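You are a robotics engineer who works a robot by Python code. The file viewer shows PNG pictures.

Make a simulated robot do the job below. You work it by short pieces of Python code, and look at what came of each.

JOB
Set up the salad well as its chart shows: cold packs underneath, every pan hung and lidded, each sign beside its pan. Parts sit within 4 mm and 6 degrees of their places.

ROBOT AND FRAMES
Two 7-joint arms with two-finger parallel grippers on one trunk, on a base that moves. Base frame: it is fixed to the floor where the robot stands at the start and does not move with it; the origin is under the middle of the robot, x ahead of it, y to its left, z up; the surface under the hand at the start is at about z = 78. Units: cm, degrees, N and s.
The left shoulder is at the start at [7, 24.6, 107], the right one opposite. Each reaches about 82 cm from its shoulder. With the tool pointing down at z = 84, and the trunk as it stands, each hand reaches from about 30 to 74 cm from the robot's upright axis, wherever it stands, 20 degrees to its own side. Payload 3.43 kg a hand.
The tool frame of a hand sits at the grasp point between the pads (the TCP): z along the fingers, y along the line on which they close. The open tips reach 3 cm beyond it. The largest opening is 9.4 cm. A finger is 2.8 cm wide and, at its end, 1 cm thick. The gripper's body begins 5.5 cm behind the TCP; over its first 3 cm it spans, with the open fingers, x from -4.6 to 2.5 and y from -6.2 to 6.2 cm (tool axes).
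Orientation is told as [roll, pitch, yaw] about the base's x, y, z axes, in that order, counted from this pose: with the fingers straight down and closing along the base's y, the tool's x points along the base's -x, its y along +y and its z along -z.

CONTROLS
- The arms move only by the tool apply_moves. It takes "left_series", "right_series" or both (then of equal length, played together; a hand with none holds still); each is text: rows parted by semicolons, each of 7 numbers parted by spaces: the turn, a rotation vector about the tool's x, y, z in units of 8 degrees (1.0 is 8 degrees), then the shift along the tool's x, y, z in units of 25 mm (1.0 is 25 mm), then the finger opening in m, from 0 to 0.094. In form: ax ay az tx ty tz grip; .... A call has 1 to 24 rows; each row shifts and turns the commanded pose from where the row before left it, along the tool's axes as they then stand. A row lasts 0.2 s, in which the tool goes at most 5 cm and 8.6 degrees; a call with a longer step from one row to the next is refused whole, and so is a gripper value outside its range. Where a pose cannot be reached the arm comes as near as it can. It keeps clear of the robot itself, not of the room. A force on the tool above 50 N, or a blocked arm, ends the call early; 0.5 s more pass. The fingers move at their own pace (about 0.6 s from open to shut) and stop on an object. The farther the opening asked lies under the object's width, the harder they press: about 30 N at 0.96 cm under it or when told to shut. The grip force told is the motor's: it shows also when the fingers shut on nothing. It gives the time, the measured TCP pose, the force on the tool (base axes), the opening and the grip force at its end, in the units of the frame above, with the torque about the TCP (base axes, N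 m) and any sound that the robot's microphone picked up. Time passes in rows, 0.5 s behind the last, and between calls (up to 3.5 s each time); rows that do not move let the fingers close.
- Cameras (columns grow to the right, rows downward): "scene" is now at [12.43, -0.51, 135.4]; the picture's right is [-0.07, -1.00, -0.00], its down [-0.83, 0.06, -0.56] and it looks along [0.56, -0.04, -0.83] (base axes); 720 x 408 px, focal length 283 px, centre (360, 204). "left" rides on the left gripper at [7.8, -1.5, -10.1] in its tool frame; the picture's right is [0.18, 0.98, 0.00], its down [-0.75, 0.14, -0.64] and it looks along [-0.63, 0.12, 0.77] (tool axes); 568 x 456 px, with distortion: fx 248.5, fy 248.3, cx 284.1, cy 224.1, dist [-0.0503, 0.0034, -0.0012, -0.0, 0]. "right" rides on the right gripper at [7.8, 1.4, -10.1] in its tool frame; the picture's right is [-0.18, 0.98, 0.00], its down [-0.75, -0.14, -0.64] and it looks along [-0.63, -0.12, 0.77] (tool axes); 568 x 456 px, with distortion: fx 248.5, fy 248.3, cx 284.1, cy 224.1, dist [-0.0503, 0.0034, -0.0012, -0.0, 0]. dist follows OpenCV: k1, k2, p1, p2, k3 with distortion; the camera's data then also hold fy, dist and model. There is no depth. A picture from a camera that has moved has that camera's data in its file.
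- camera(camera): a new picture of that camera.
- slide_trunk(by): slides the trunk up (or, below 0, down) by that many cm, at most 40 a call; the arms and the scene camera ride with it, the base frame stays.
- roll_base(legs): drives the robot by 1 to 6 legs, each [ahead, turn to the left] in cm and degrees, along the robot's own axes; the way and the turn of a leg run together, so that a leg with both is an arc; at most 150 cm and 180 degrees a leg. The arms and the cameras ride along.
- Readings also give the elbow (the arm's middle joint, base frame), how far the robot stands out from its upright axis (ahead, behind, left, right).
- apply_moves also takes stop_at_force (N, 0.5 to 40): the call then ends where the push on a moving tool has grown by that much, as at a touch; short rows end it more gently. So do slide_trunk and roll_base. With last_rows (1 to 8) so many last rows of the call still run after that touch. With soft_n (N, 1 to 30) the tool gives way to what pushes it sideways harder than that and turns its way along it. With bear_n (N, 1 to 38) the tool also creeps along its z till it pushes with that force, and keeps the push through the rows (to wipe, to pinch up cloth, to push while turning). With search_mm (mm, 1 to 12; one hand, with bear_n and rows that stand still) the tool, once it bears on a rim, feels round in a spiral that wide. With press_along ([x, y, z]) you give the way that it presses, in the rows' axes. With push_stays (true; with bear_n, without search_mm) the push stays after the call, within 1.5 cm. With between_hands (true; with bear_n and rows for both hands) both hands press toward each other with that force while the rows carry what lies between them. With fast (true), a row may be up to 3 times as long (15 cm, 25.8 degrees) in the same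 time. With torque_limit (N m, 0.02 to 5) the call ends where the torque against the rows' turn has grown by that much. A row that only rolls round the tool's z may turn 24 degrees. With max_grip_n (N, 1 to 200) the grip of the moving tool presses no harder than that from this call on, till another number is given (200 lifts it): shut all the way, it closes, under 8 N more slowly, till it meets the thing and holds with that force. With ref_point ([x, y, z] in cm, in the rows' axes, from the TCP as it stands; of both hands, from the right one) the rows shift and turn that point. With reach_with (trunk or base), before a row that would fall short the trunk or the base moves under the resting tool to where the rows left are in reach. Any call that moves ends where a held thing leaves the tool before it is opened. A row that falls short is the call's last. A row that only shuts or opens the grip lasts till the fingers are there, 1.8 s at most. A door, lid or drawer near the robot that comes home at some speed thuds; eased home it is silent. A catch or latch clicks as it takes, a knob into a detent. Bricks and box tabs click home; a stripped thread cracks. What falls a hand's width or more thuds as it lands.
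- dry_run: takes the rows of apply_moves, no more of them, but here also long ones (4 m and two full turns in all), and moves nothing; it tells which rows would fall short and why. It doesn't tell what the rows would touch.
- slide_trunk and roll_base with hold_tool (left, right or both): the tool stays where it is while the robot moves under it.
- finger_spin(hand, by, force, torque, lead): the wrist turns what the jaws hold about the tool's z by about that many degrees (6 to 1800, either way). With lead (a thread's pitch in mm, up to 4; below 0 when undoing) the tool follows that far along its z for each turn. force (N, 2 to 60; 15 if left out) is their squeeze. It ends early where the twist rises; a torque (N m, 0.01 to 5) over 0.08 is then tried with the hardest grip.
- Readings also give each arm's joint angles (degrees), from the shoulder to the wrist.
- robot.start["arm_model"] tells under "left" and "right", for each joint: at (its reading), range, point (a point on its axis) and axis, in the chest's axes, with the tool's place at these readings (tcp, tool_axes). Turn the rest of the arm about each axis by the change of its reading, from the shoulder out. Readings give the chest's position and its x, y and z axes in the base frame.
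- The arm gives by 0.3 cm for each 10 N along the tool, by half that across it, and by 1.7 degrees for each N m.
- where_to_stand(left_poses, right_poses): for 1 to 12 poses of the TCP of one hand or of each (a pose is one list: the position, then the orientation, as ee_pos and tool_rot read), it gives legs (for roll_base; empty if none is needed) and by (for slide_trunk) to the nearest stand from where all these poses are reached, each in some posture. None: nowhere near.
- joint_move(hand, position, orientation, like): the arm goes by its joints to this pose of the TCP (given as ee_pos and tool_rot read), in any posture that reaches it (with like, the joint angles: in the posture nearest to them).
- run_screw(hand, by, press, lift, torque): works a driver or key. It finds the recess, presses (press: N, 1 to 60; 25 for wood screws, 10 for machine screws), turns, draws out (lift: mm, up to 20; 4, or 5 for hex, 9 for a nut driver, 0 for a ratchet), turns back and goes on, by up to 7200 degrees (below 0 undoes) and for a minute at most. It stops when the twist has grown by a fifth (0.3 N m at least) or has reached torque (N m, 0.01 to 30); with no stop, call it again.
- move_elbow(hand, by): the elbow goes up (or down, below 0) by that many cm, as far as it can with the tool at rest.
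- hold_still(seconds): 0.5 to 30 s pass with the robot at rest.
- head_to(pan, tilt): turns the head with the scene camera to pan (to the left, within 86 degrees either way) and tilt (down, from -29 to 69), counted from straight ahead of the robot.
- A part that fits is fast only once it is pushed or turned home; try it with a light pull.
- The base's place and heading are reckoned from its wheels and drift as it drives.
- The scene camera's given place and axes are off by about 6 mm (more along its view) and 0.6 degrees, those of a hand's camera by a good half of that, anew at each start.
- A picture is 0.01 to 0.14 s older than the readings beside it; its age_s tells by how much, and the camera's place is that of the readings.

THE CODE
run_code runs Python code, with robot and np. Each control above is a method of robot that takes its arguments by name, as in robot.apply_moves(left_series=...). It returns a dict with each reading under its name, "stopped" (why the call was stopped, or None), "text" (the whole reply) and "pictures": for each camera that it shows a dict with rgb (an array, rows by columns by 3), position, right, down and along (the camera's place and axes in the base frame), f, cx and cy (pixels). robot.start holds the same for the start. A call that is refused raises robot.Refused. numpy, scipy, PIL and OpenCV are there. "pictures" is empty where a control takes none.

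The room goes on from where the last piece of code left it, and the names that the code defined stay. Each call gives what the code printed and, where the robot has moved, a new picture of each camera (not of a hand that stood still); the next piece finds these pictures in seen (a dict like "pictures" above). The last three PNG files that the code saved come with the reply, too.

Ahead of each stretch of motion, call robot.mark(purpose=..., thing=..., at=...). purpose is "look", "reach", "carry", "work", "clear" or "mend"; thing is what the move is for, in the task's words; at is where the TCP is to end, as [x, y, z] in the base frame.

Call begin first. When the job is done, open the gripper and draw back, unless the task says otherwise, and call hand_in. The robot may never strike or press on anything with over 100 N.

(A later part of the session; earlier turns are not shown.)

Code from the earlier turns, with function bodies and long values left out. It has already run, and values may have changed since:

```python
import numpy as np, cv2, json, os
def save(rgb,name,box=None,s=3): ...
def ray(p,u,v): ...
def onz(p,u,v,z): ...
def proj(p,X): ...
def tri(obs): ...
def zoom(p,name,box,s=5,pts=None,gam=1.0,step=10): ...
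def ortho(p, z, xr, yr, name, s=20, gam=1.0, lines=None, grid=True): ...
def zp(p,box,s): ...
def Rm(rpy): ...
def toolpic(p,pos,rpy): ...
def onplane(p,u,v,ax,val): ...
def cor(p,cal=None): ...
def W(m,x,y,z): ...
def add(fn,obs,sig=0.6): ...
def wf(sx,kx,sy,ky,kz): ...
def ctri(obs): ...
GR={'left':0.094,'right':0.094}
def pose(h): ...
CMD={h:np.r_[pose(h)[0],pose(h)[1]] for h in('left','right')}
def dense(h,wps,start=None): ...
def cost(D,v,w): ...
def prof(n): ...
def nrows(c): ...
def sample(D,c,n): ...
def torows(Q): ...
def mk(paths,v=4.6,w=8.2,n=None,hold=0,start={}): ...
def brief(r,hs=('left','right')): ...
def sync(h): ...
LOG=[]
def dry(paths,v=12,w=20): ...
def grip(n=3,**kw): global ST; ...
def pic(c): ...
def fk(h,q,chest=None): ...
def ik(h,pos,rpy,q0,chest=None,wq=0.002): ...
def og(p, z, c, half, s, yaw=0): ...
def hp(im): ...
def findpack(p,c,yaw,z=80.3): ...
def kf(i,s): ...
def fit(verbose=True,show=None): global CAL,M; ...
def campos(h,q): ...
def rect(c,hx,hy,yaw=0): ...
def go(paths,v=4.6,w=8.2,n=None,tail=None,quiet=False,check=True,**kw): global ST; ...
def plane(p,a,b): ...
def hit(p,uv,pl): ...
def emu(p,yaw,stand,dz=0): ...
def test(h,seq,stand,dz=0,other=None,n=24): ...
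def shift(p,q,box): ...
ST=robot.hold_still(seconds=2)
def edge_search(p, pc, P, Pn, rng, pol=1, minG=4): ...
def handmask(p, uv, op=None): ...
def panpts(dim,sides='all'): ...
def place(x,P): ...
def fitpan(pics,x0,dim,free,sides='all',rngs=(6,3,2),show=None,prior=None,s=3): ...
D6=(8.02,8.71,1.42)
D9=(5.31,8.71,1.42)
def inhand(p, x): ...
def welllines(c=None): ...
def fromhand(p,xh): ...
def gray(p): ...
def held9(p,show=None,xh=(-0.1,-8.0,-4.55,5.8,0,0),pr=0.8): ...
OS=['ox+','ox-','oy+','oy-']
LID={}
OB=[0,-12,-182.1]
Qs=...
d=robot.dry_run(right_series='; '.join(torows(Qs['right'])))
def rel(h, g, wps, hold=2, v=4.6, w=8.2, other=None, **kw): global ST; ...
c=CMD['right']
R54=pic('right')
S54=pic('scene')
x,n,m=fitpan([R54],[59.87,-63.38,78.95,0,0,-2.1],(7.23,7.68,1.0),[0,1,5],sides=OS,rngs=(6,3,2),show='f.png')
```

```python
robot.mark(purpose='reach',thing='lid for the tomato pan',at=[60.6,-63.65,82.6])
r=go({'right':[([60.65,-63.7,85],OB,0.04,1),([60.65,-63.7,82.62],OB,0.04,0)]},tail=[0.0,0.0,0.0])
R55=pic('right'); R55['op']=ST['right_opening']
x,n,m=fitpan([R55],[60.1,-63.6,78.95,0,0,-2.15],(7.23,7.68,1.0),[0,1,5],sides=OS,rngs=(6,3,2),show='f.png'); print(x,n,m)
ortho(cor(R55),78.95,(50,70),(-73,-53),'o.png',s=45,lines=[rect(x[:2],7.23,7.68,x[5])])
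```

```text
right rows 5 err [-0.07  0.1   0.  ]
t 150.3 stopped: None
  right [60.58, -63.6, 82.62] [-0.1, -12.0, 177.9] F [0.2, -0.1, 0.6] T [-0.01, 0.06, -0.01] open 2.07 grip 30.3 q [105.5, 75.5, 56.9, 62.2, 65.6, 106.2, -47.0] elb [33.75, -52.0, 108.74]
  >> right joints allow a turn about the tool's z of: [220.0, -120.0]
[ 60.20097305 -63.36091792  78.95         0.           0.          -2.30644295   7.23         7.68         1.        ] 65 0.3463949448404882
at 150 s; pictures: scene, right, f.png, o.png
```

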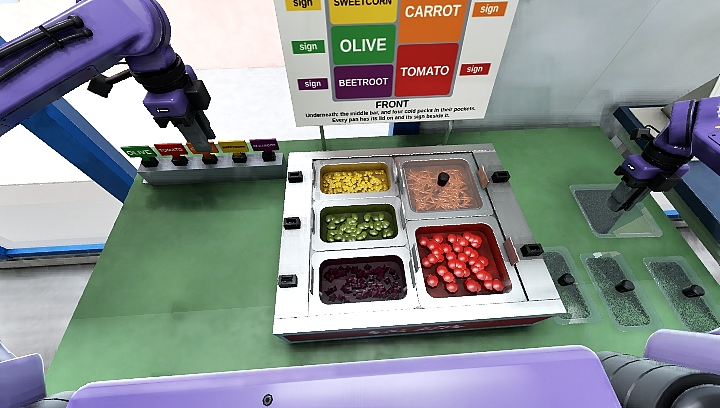

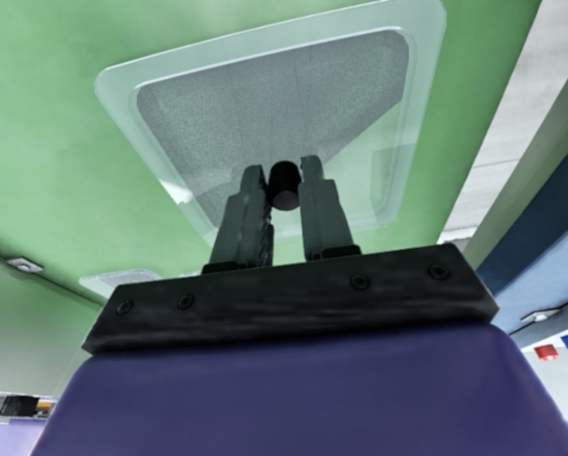

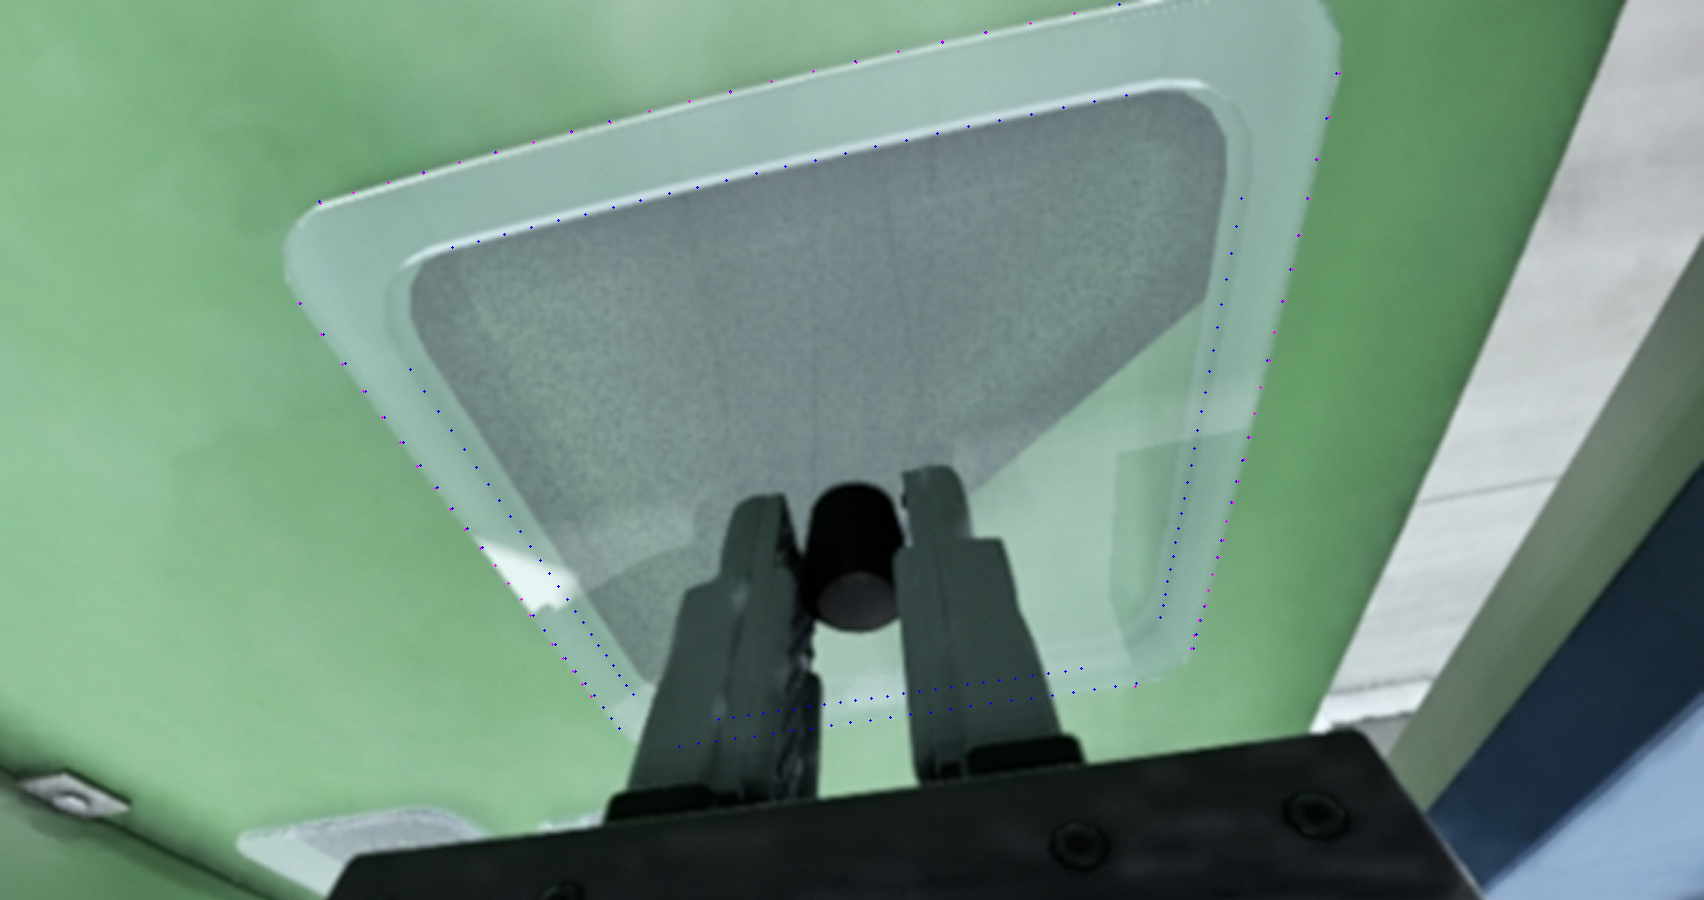

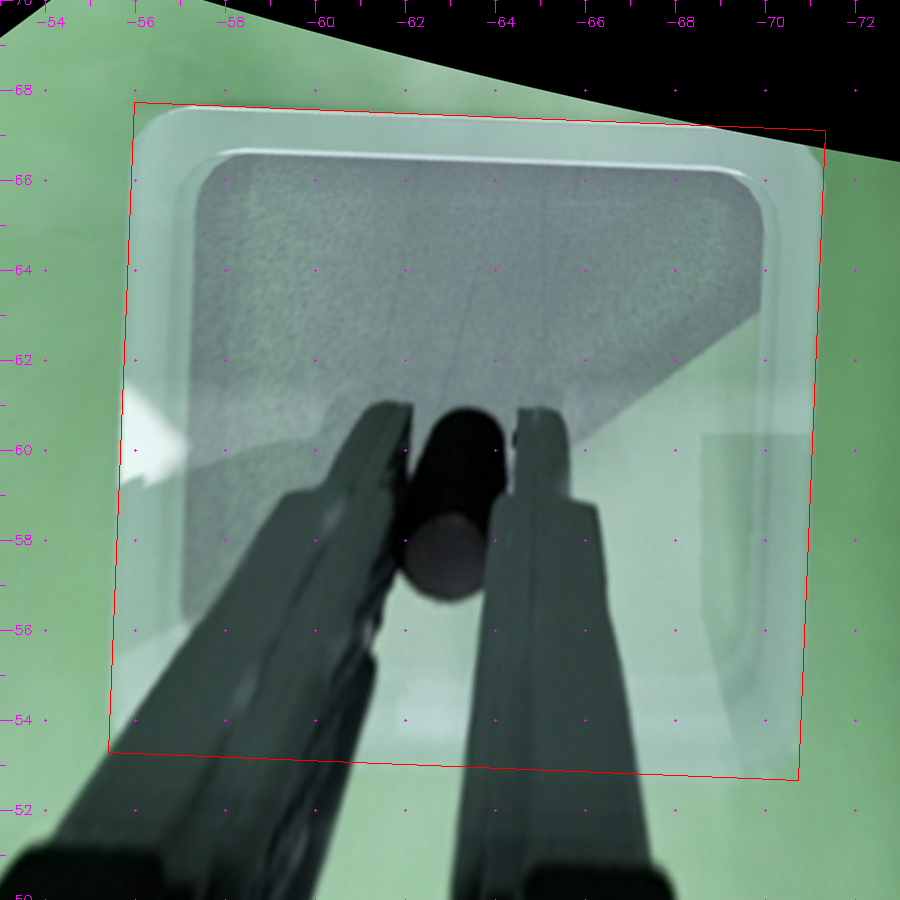

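```python
hB=inhand(R55,x)[0]
robot.mark(purpose='carry',thing='lid for the tomato pan',at=[47.0,-20.15,92.6])
OT=[0,-12,-179.8]
r=go({'right':[([60.65,-63.0,98.5],OB,None,7),([47.1,-20.15,98.5],OT,None,2.5),([47.1,-20.15,95.3],OT,None,0)]})
R56=pic('right'); R56['op']=2.07
xl=fromhand(R56,hB); print('lid',xl)
xp,n,m=fitpan([R56],[46.55,-20.0,88.48,0,0,0],D6,[0,1,5],sides=['ix+','ix-','iy+','iy-'],rngs=(7,3,2),show='f.png'); print('pan',xp,n,m)
ortho(cor(R56),xl[2],(36,57),(-31,-9),'o2.png',s=45,lines=[rect(xl[:2],7.25,7.69,xl[5])])
```

```text
right rows 15 err [0.12 0.08 0.04]
t 153.9 stopped: None
  right [47.22, -20.07, 95.34] [-0.1, -11.9, -179.9] F [0.5, 0.6, -1.3] T [0.01, 0.01, 0.03] open 2.07 grip 30.2 q [126.6, 67.0, 66.5, 138.7, 81.9, 111.2, 31.9] elb [36.25, -50.19, 115.02]
  >> right joints allow a turn about the tool's z of: [140.0, -200.0]
lid [ 46.61416651 -20.03586548  91.59046177   0.02568822   0.05330184   0.03042903]
pan [ 46.4152653  -20.05094626  88.48         0.           0.           0.04579124   8.02         8.71         1.42      ] 57 0.24717213970269836
at 154 s; pictures: scene, right, f.png, o2.png
```

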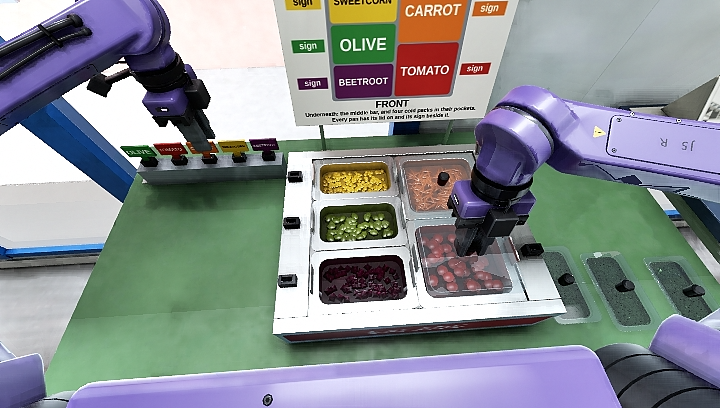

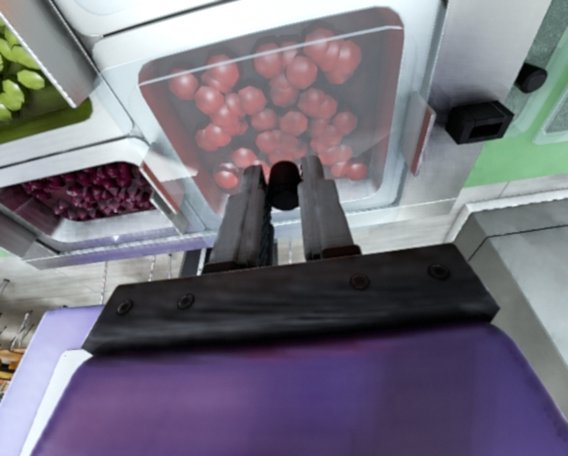

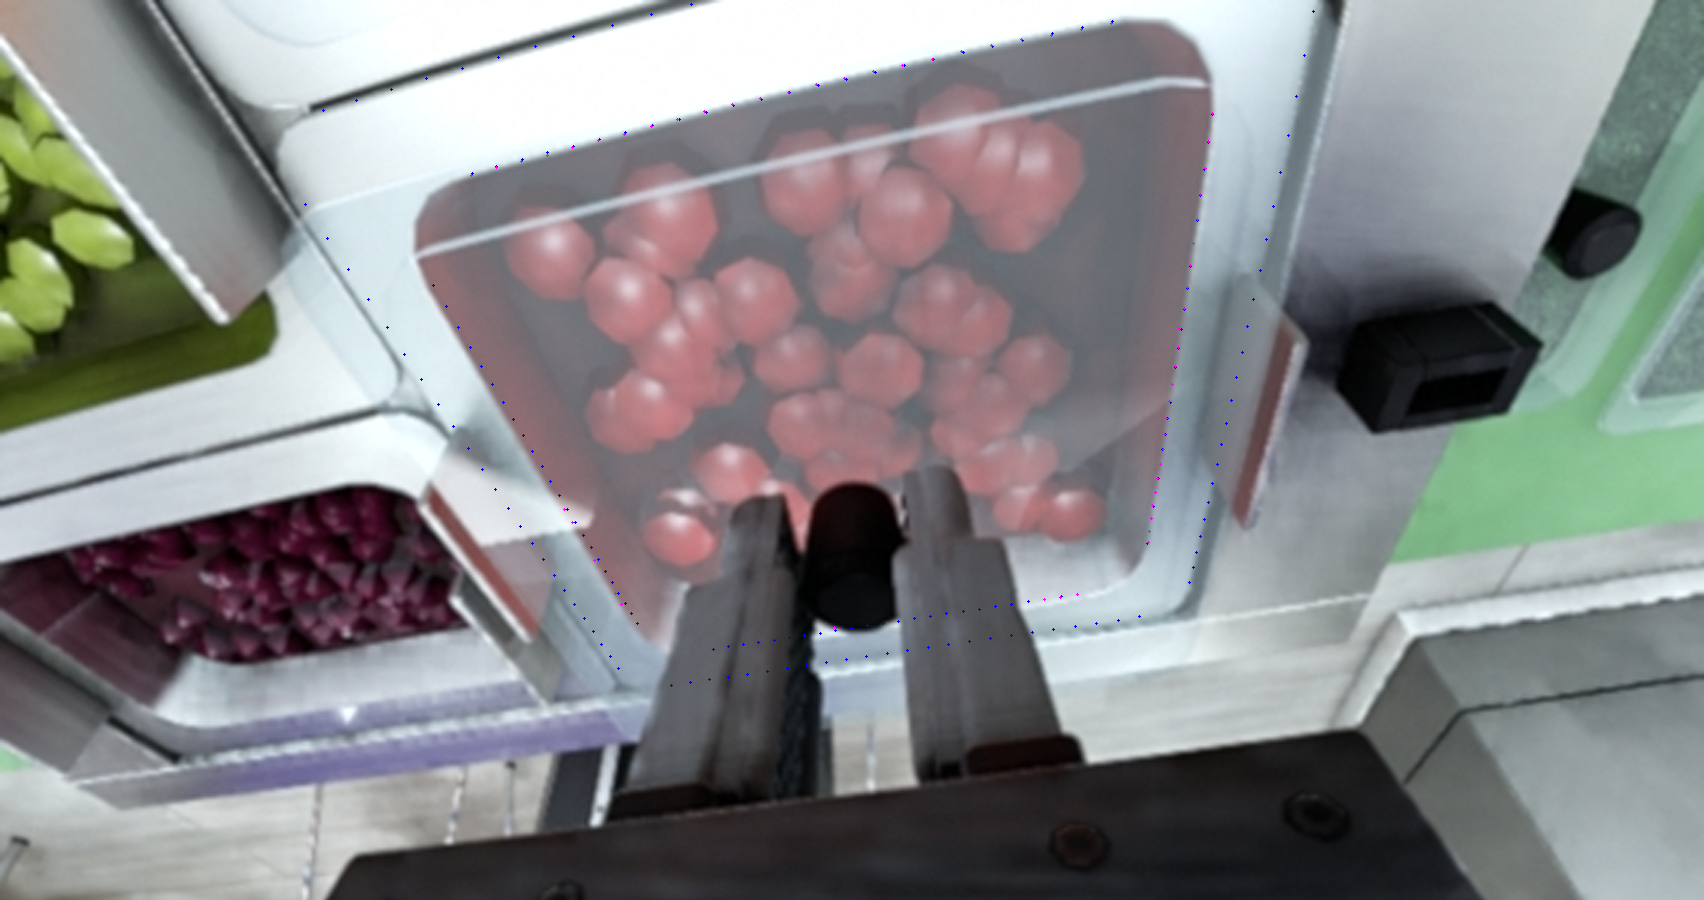

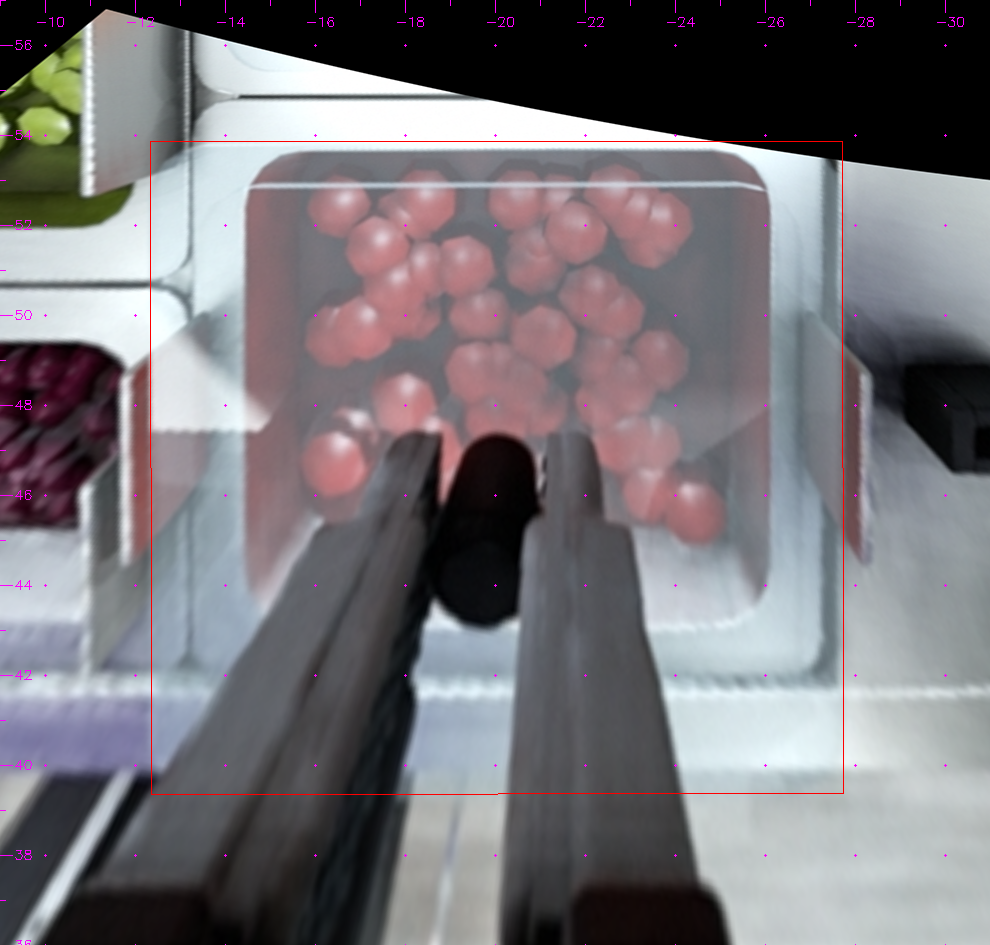

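```python
r=go({'right':[([46.93,-20.15,94.0],OT,None,0.5),([46.93,-20.15,92.25],OT,None,0)]},n=5,stop_at_force=3.5)
R57=pic('right'); R57['op']=2.07
xl=fromhand(R57,hB); print('lid',xl)
xp,n,m=fitpan([R57],[46.42,-20.05,88.48,0,0,0],D6,[0,1,5],sides=['ix+','ix-','iy+','iy-'],rngs=(5,3,2),show='f.png'); print('pan',xp,n,m)
```

```text
right rows 5 err [0.19 0.05 0.5 ]
t 155.8 stopped: stopped in row 5 (right hand): the force on the tool changed by as much as was asked; the commanded pose now lies on the row's line, as far along as the tool got
  right [47.12, -20.1, 92.75] [-0.1, -11.9, -180.0] F [0.7, -0.2, 0.8] T [-0.01, -0.04, 0.01] open 2.07 grip 30.0 q [123.9, 67.4, 64.1, 139.9, 79.4, 107.5, 34.0] elb [36.12, -50.45, 113.83]
  >> right joints allow a turn about the tool's z of: [140.0, -200.0]
  >> stopped in row 5 (right hand): the force on the tool changed by as much as was asked; the commanded pose now lies on the row's line, as far along as the tool got
lid [ 46.52841534 -20.10737142  89.09221168   0.04823372  -0.05249829  -0.04729766]
pan [ 46.47280517 -20.07778397  88.48         0.           0.           0.07721692   8.02         8.71         1.42      ] 50 0.32206671475434423
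at 156 s; pictures: scene, right, f.png
```

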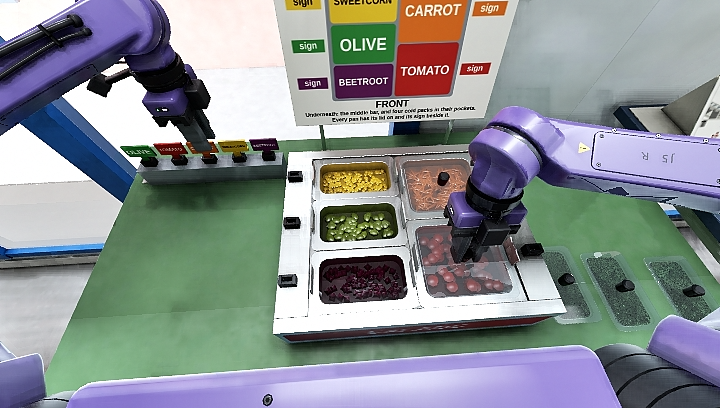

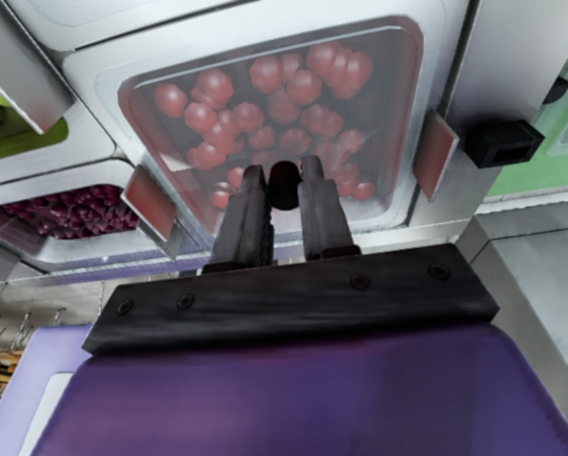

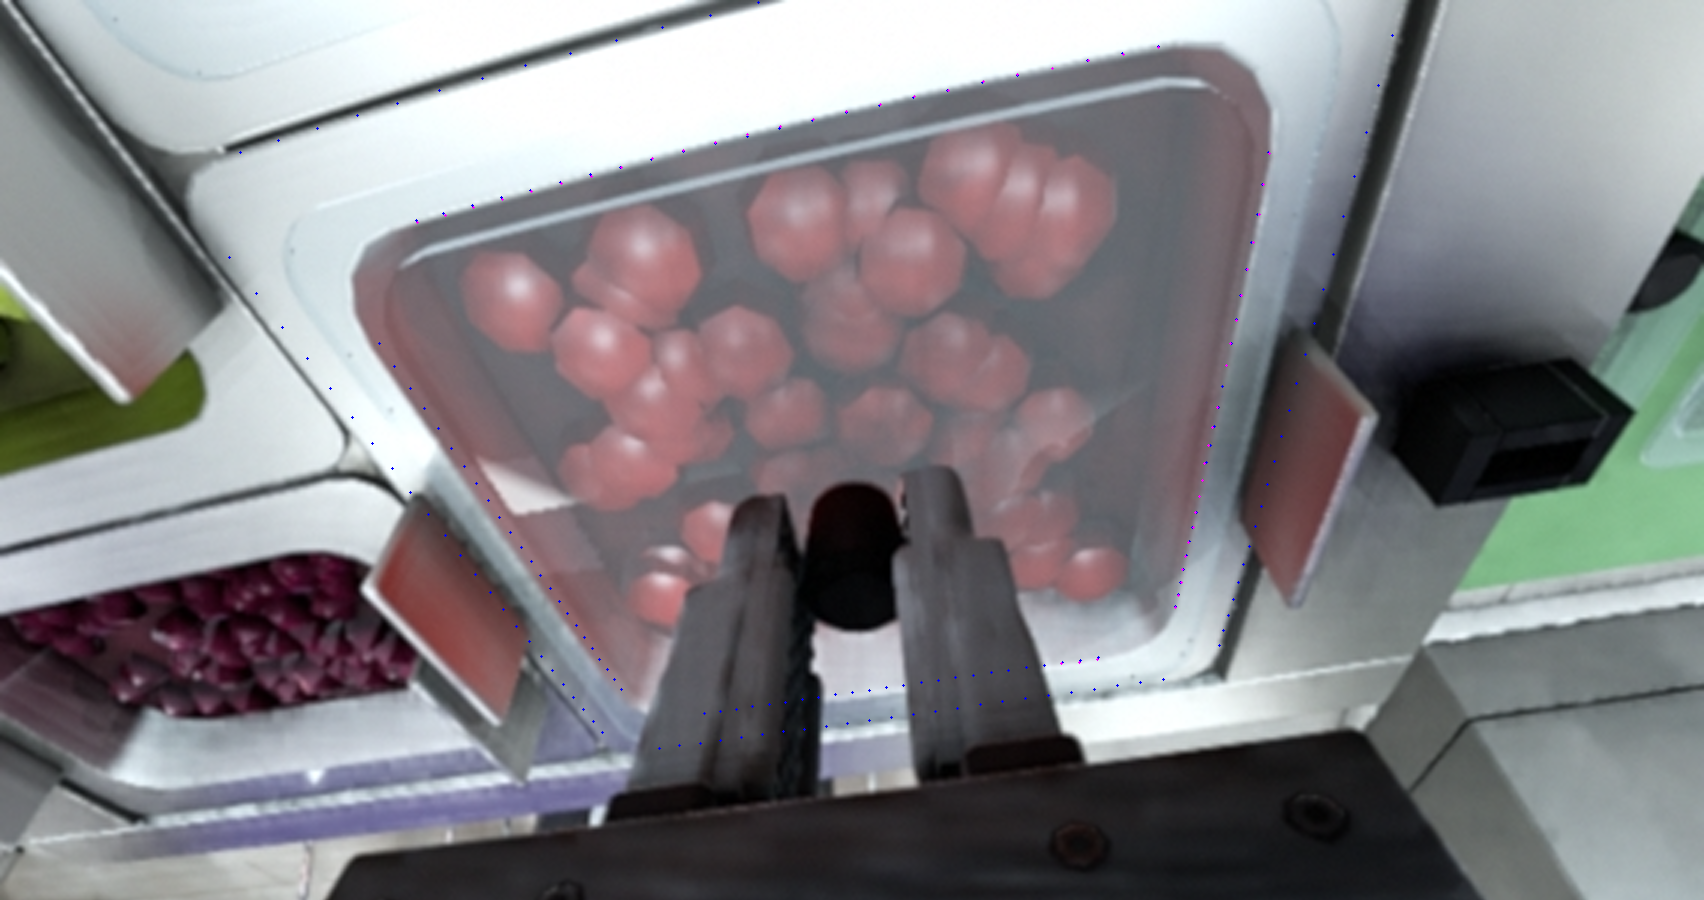

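```python
robot.mark(purpose='reach',thing='lid for the sweetcorn pan',at=[43.8,-43.1,82.6])
c=CMD['right']
r=rel('right',0.04,[([c[0]+0.8,c[1],98],OT,None,2.5),([46,-41,98],[0,-4,-180],None,4),([43.8,-43.1,91],[0,0,-180],None,0)])
R58=pic('right'); R58['op']=4.0; S58=pic('scene')
ortho(cor(R58),78.95,(34,54),(-60,-35),'o.png',s=45)
zoom(S58,'z.png',(380,135,560,320),6)
```

```text
right rows 11 err [-0.11  0.03  0.12]
t 158.6 stopped: None
  right [43.69, -43.07, 91.12] [0.2, 0.3, -179.7] F [0.0, -0.4, 0.3] T [-0.03, -0.01, -0.03] open 3.98 grip 0.0 q [121.0, 124.8, 73.1, 140.9, 31.9, 139.9, -36.1] elb [12.5, -50.08, 99.53]
  >> right joints allow a turn about the tool's z of: [230.0, -150.0]
at 159 s; pictures: scene, right, o.png, z.png
```

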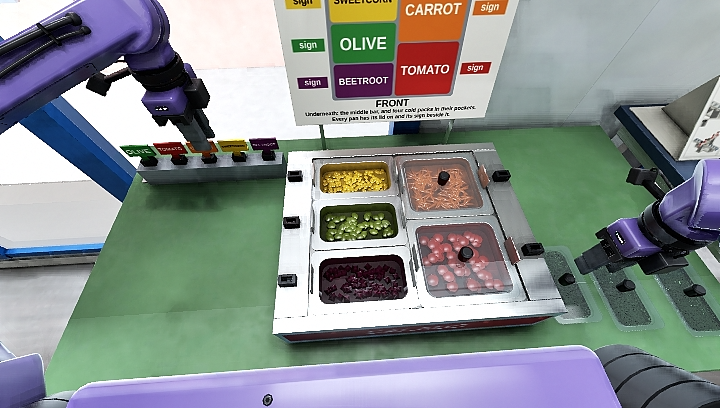

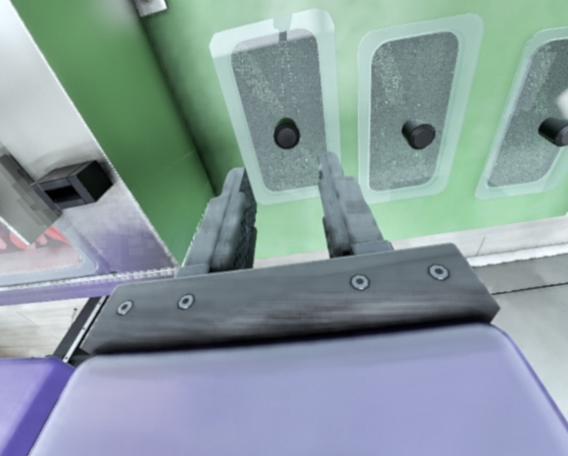

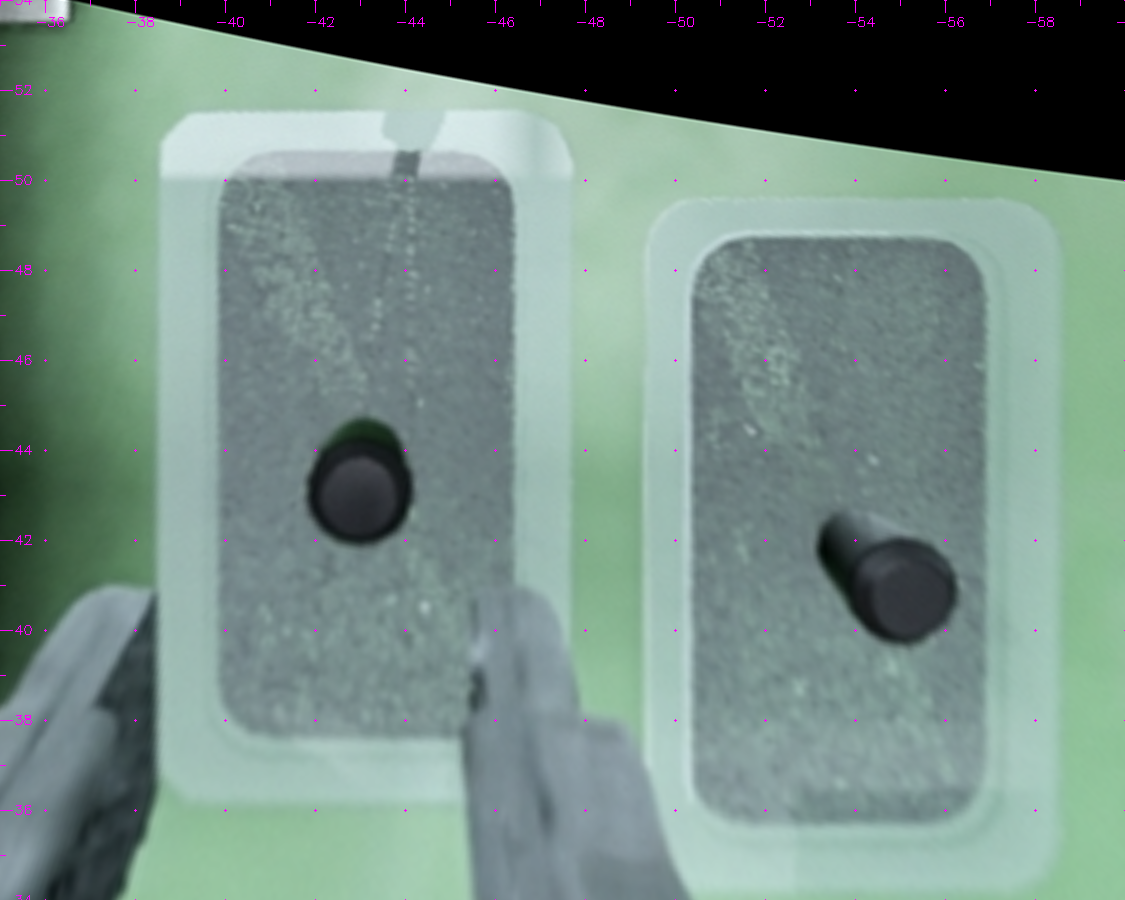

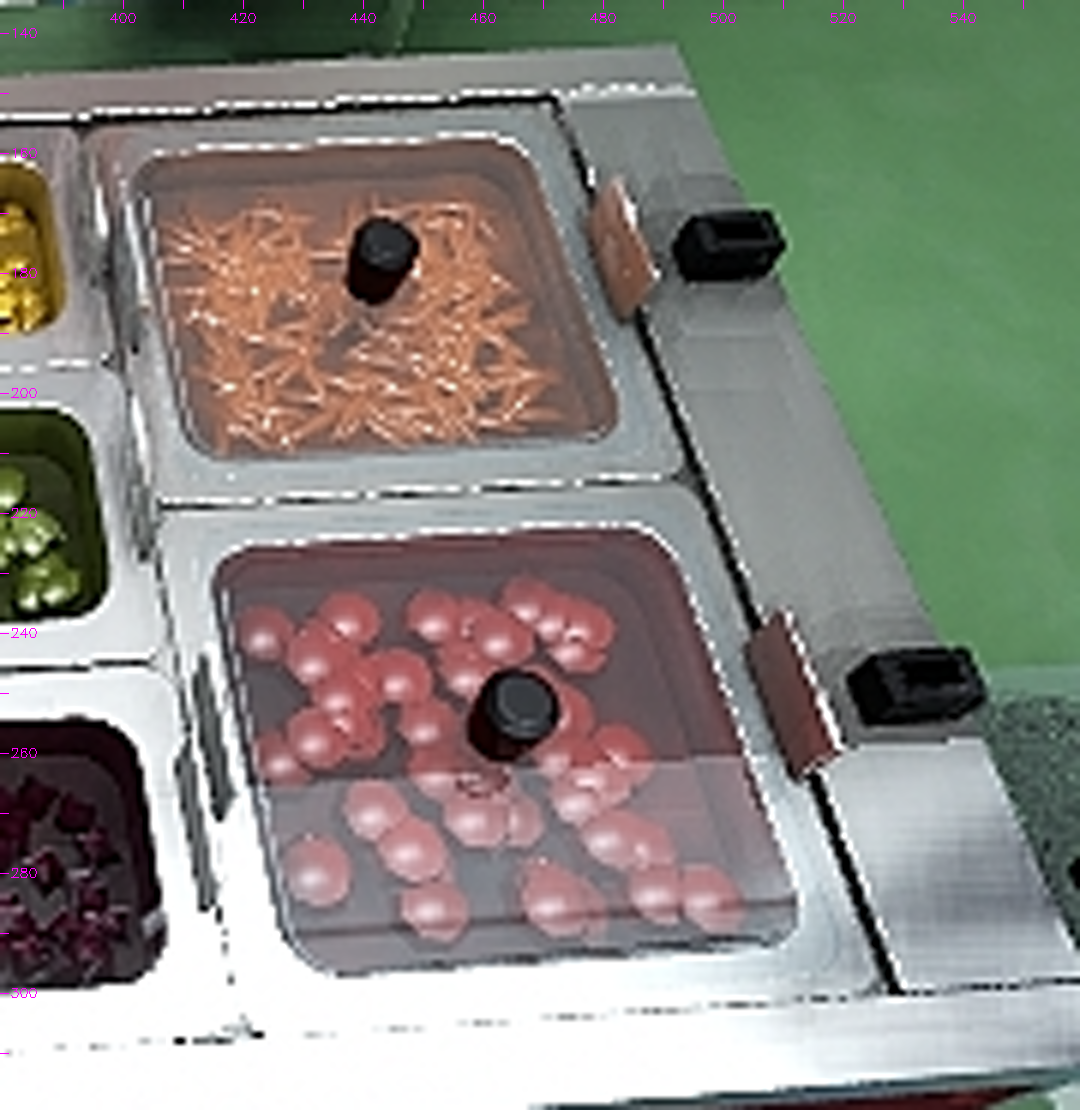

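```python
DS=(4.58,7.67,1.0)
for nm,x0 in (('C',[43.87,-43.1,78.95,0,0,-90]),('D',[41.9,-53.9,78.95,0,0,-90.2]),('E',[40.0,-66.4,78.95,0,0,-90])):
    x,n,m=fitpan([R58],x0,DS,[0,1,5],sides=OS,rngs=(5,3,2)); print(nm,x.round(2),n,m); LID[nm]=x
print('tomato knob',onz(cor(S58),380+527/6-.5,135+695/6-.5,91.2))
robot.mark(purpose='reach',thing='lid for the sweetcorn pan',at=[43.87,-43.1,82.6])
r=go({'right':[([43.95,-43.15,85],[0,0,-180.2],0.04,1),([43.95,-43.15,82.52],[0,0,-180.2],0.04,0)]},tail=[0.0,0.0,0.0])
R59=pic('right'); R59['op']=ST['right_opening']
x,n,m=fitpan([R59],LID['C'][:6],DS,[0,1,5],sides=OS,rngs=(6,3,2),show='f.png'); print(x,n,m)
hC=inhand(R59,x)[0]; print(hC)
```

```text
C [ 43.87 -43.09  78.95   0.     0.   -89.75   4.58   7.67   1.  ] 66 0.26951423040644873
D [ 41.94 -53.92  78.95   0.     0.   -90.4    4.58   7.67   1.  ] 81 0.42153612587521133
E [ 40.13 -66.46  78.95   0.     0.   -91.63   4.58   7.67   1.  ] 41 0.22650859434503456
tomato knob [ 46.54811891 -20.29683189  91.2       ]
right rows 5 err [-0.11 -0.07  0.21]
t 160.3 stopped: None
  right [43.84, -43.22, 82.73] [-0.1, 0.0, -179.8] F [0.4, -0.3, 0.8] T [0.06, -0.05, 0.0] open 2.04 grip 29.8 q [122.4, 130.0, 55.6, 139.2, 27.2, 124.2, -29.8] elb [11.27, -48.29, 96.98]
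  >> right joints allow a turn about the tool's z of: [240.0, -160.0]
[ 43.70768684 -43.16346005  78.95         0.           0.         -89.80116676   4.58         7.67         1.        ] 50 0.15485752103880585
[-0.06521896 -0.10143956 -3.92768371  0.07161215 -0.03491323 89.92715956]
at 160 s; pictures: scene, right, f.png
```

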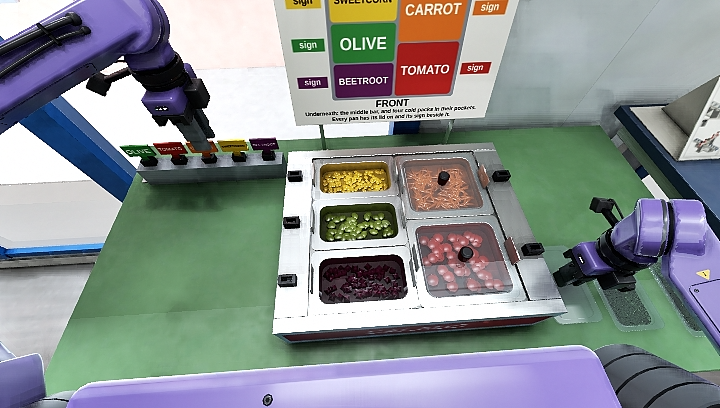

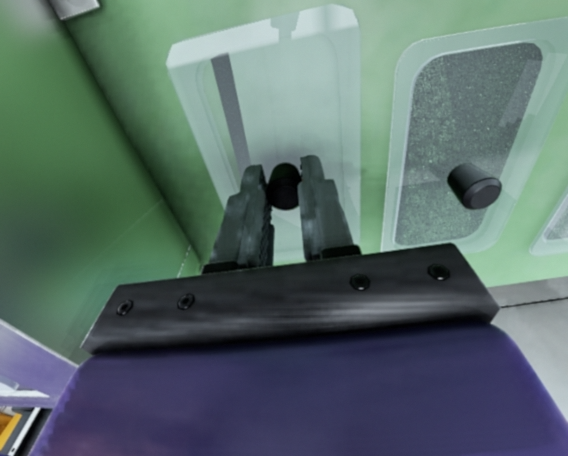

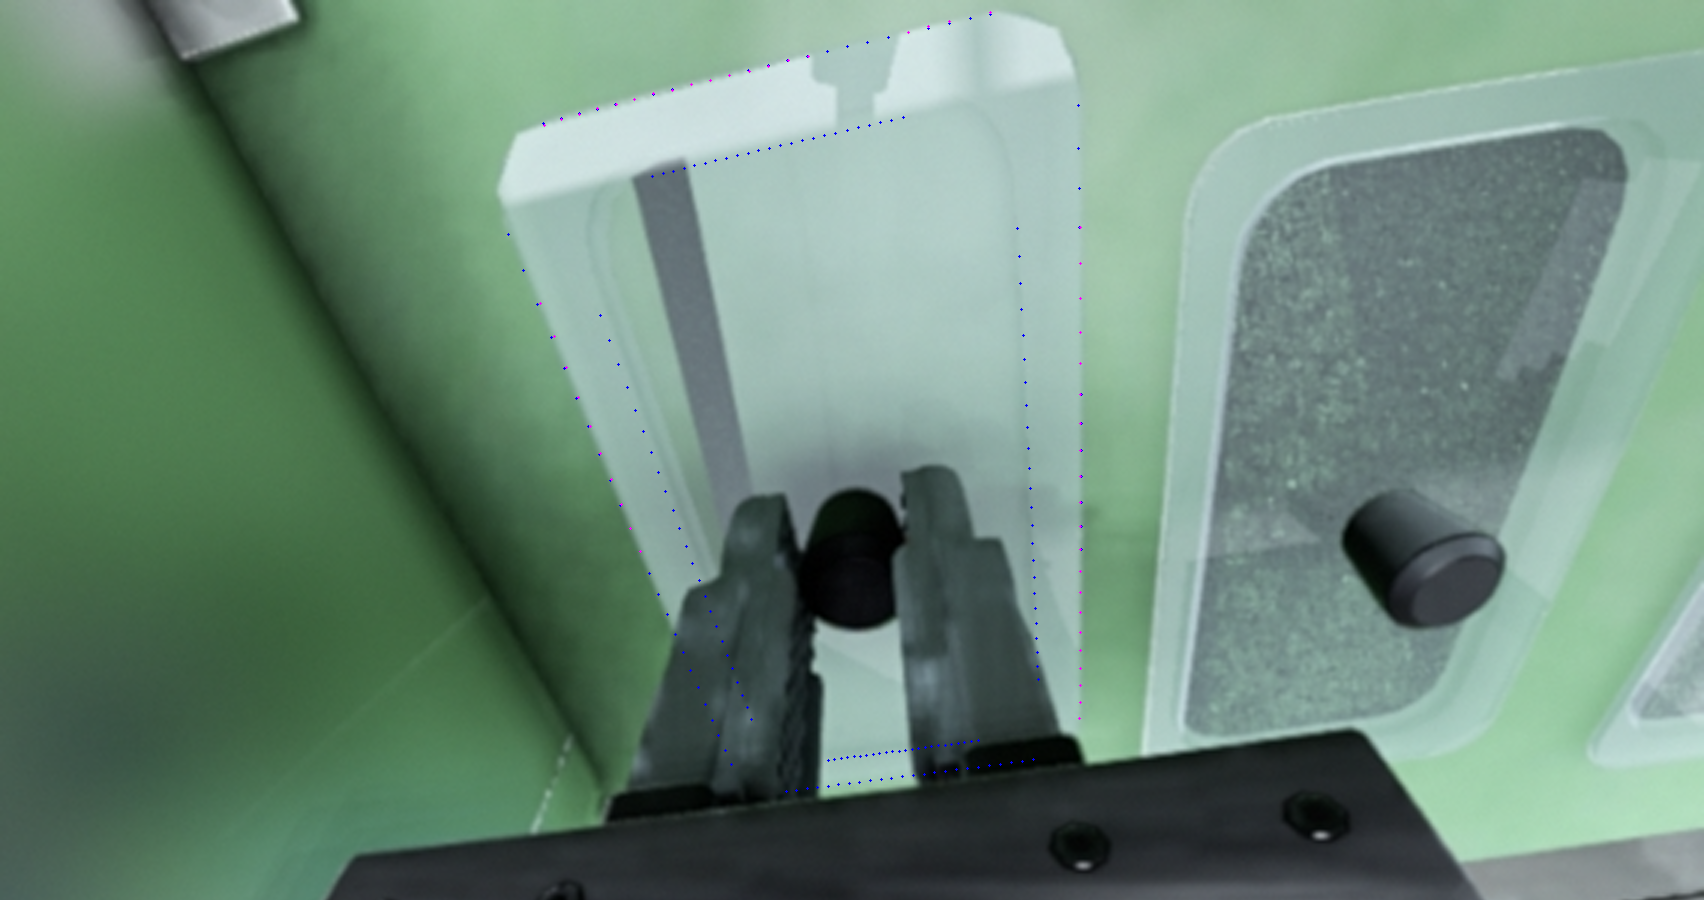

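```python
robot.mark(purpose='carry',thing='lid for the sweetcorn pan',at=[65.5,-2.5,92.8])
r=go({'right':[([44.5,-43.15,98.7],[0,0,-180],None,3),([56,-24,98.7],[0,0,-132],None,6),([65.6,-2.45,98.7],[0,0,-90],None,2.5),([65.6,-2.45,95.5],[0,0,-90],None,0)]})
R60=pic('right'); R60['op']=2.04
xl=fromhand(R60,hC); print('lid',xl)
xp,n,m=fitpan([R60],[65.5,-2.4,88.48,0,0,0],D9,[0,1,5],sides=['ix+','ix-','iy+','iy-'],rngs=(7,3,2),show='f.png'); print('pan',xp,n,m)
ortho(cor(R60),88.48,(52,76),(-14,12),'o.png',s=40,lines=[rect(xp[:2],3.89,7.29,xp[5])])
```

```text
right rows 17 err [-0.29  0.06  0.  ]
t 164.2 stopped: None
  right [65.31, -2.39, 95.5] [-0.2, -0.1, -89.7] F [0.0, -0.1, 0.3] T [-0.01, 0.01, 0.0] open 2.04 grip 29.7 q [110.2, 21.6, 78.1, 93.2, 76.6, 102.8, -53.5] elb [50.93, -32.55, 116.53]
  >> right joints allow a turn about the tool's z of: [260.0, -120.0]
lid [65.24360331 -2.41162033 91.56743664 -0.04052759  0.10988989  0.17160469]
pan [65.47197398 -2.31232555 88.48        0.          0.         -0.04443399  5.31        8.71        1.42      ] 64 0.22557878662785613
at 164 s; pictures: scene, right, f.png, o.png
```

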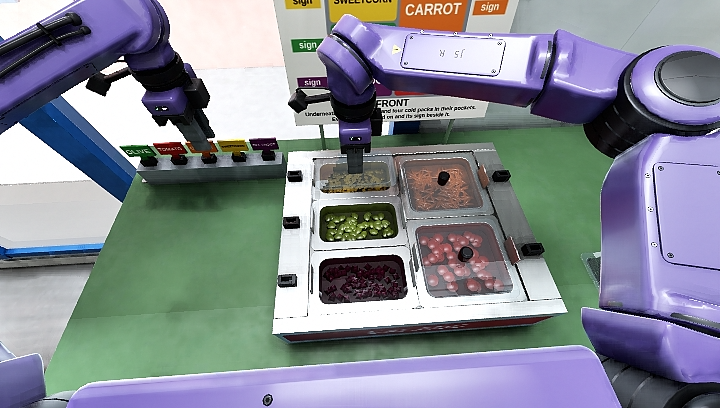

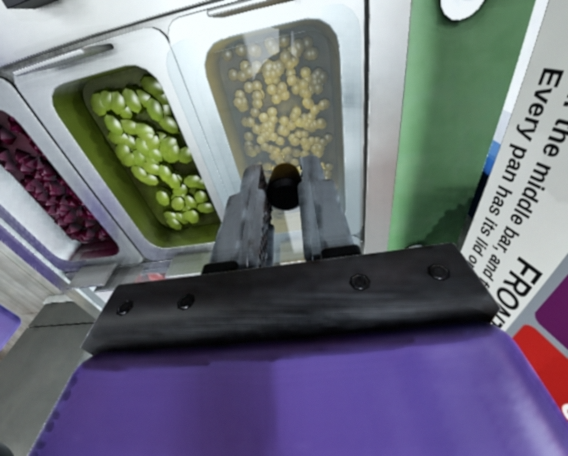

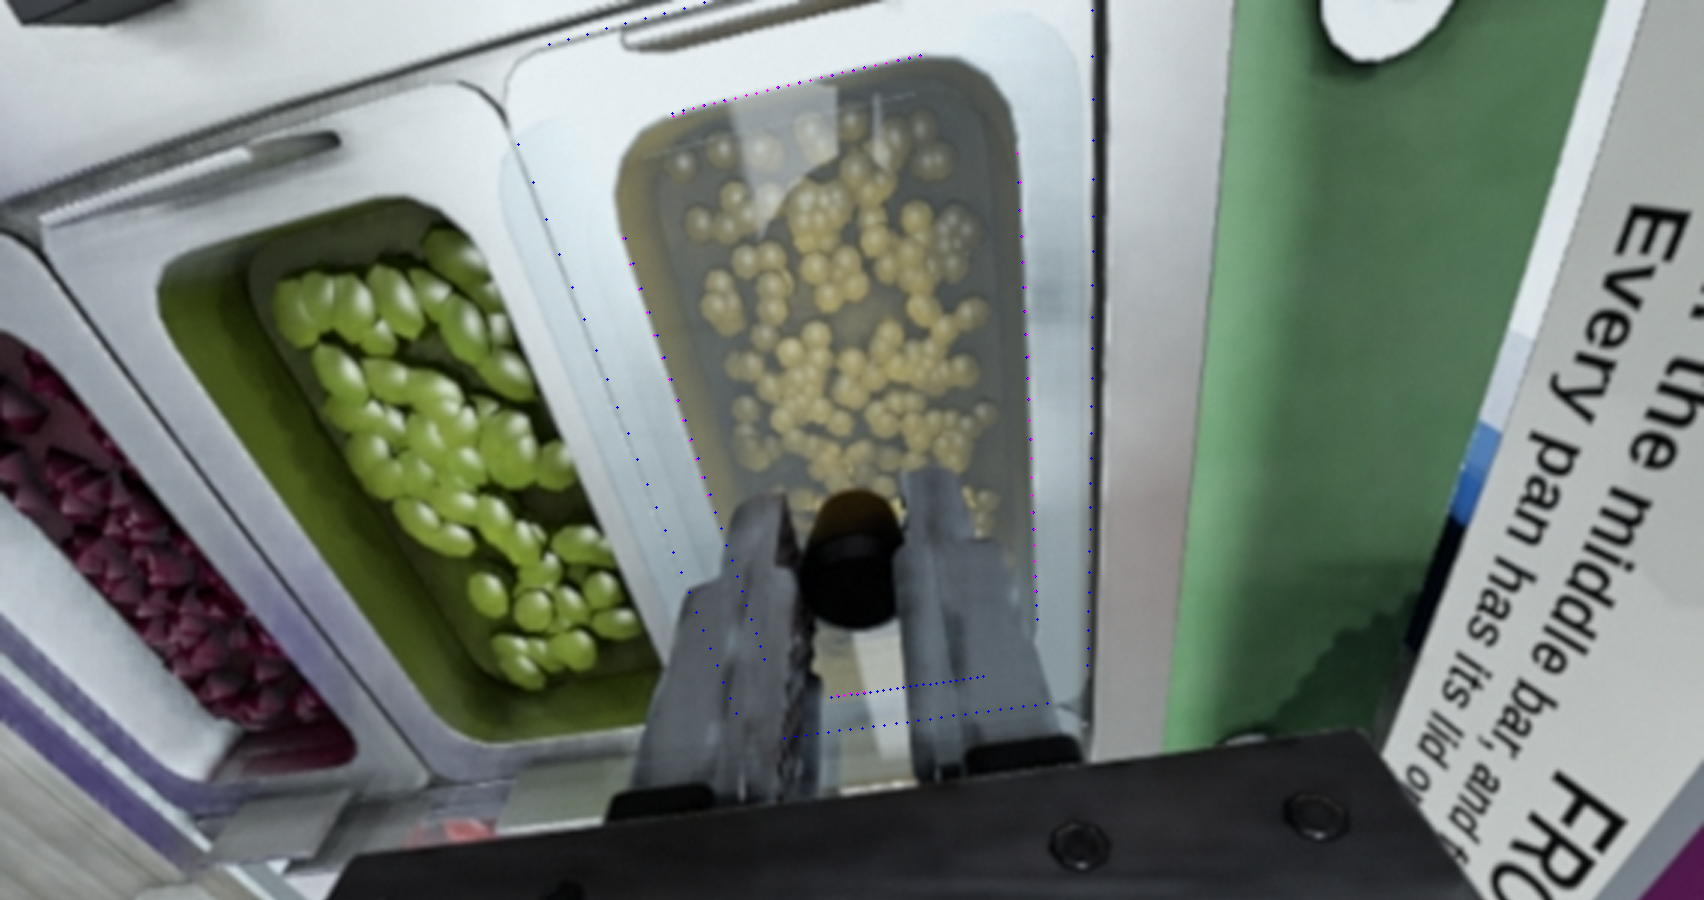

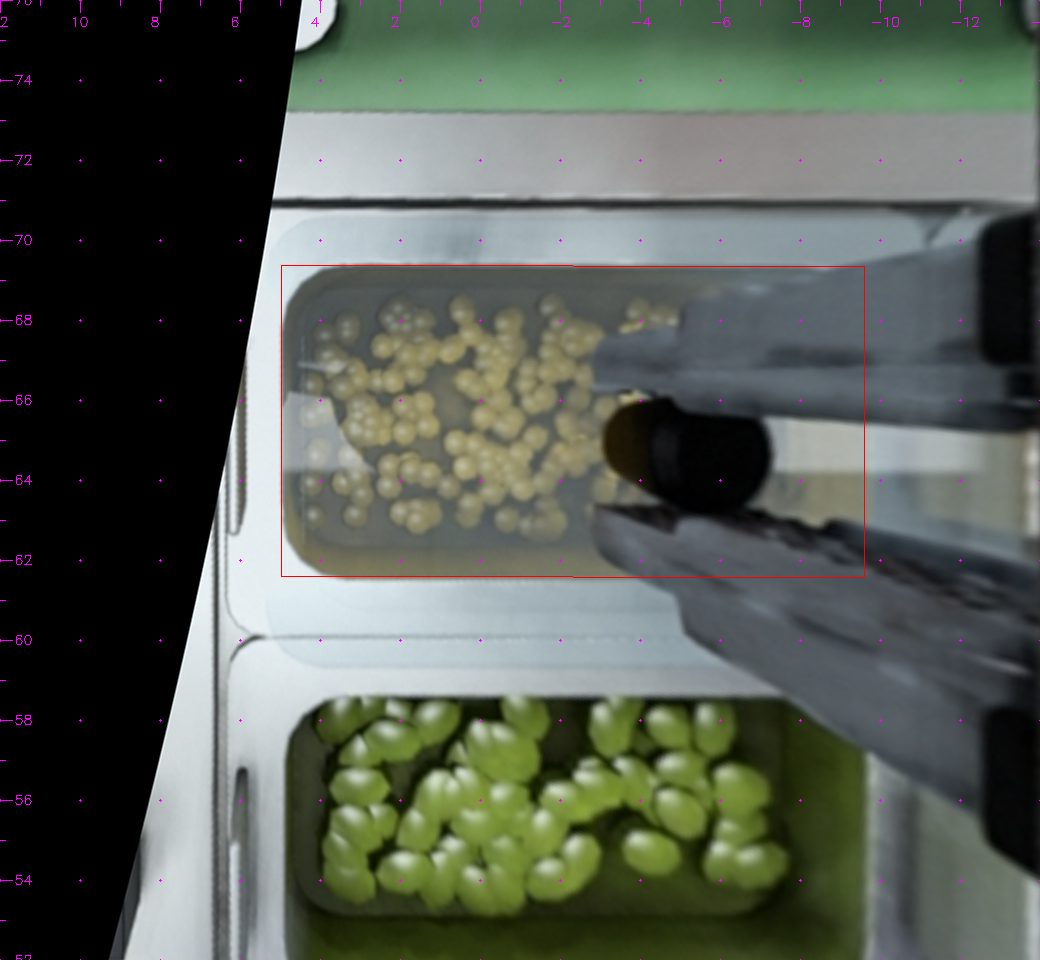

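```python
r=go({'right':[([65.83,-2.36,94.2],[0,0,-90.2],None,0.5),([65.83,-2.36,92.4],[0,0,-90.2],None,0)]},n=5,stop_at_force=3.5)
R61=pic('right'); R61['op']=2.04
xl=fromhand(R61,hC); print('lid',xl)
xp,n,m=fitpan([R61],[65.47,-2.31,88.48,0,0,0],D9,[0,1,5],sides=['ix+','ix-','iy+','iy-'],rngs=(5,3,2),show='f.png'); print('pan',xp,n,m)
```

```text
right rows 5 err [-0.19  0.18  0.5 ]
t 166.2 stopped: stopped in row 5 (right hand): the force on the tool changed by as much as was asked; the commanded pose now lies on the row's line, as far along as the tool got
  right [65.64, -2.18, 92.9] [-0.1, -0.1, -89.8] F [0.2, 0.8, 1.4] T [0.01, 0.03, 0.02] open 2.04 grip 29.7 q [107.6, 21.4, 77.0, 93.4, 75.4, 99.9, -51.8] elb [51.2, -32.38, 115.16]
  >> right joints allow a turn about the tool's z of: [270.0, -120.0]
  >> stopped in row 5 (right hand): the force on the tool changed by as much as was asked; the commanded pose now lies on the row's line, as far along as the tool got
lid [65.47999102 -2.24293894 89.0787264  -0.04160617  0.12393292  0.17635569]
pan [65.52819279 -2.21506791 88.48        0.          0.         -0.01656541  5.31        8.71        1.42      ] 50 0.15753543085129484
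at 166 s; pictures: scene, right, f.png
```

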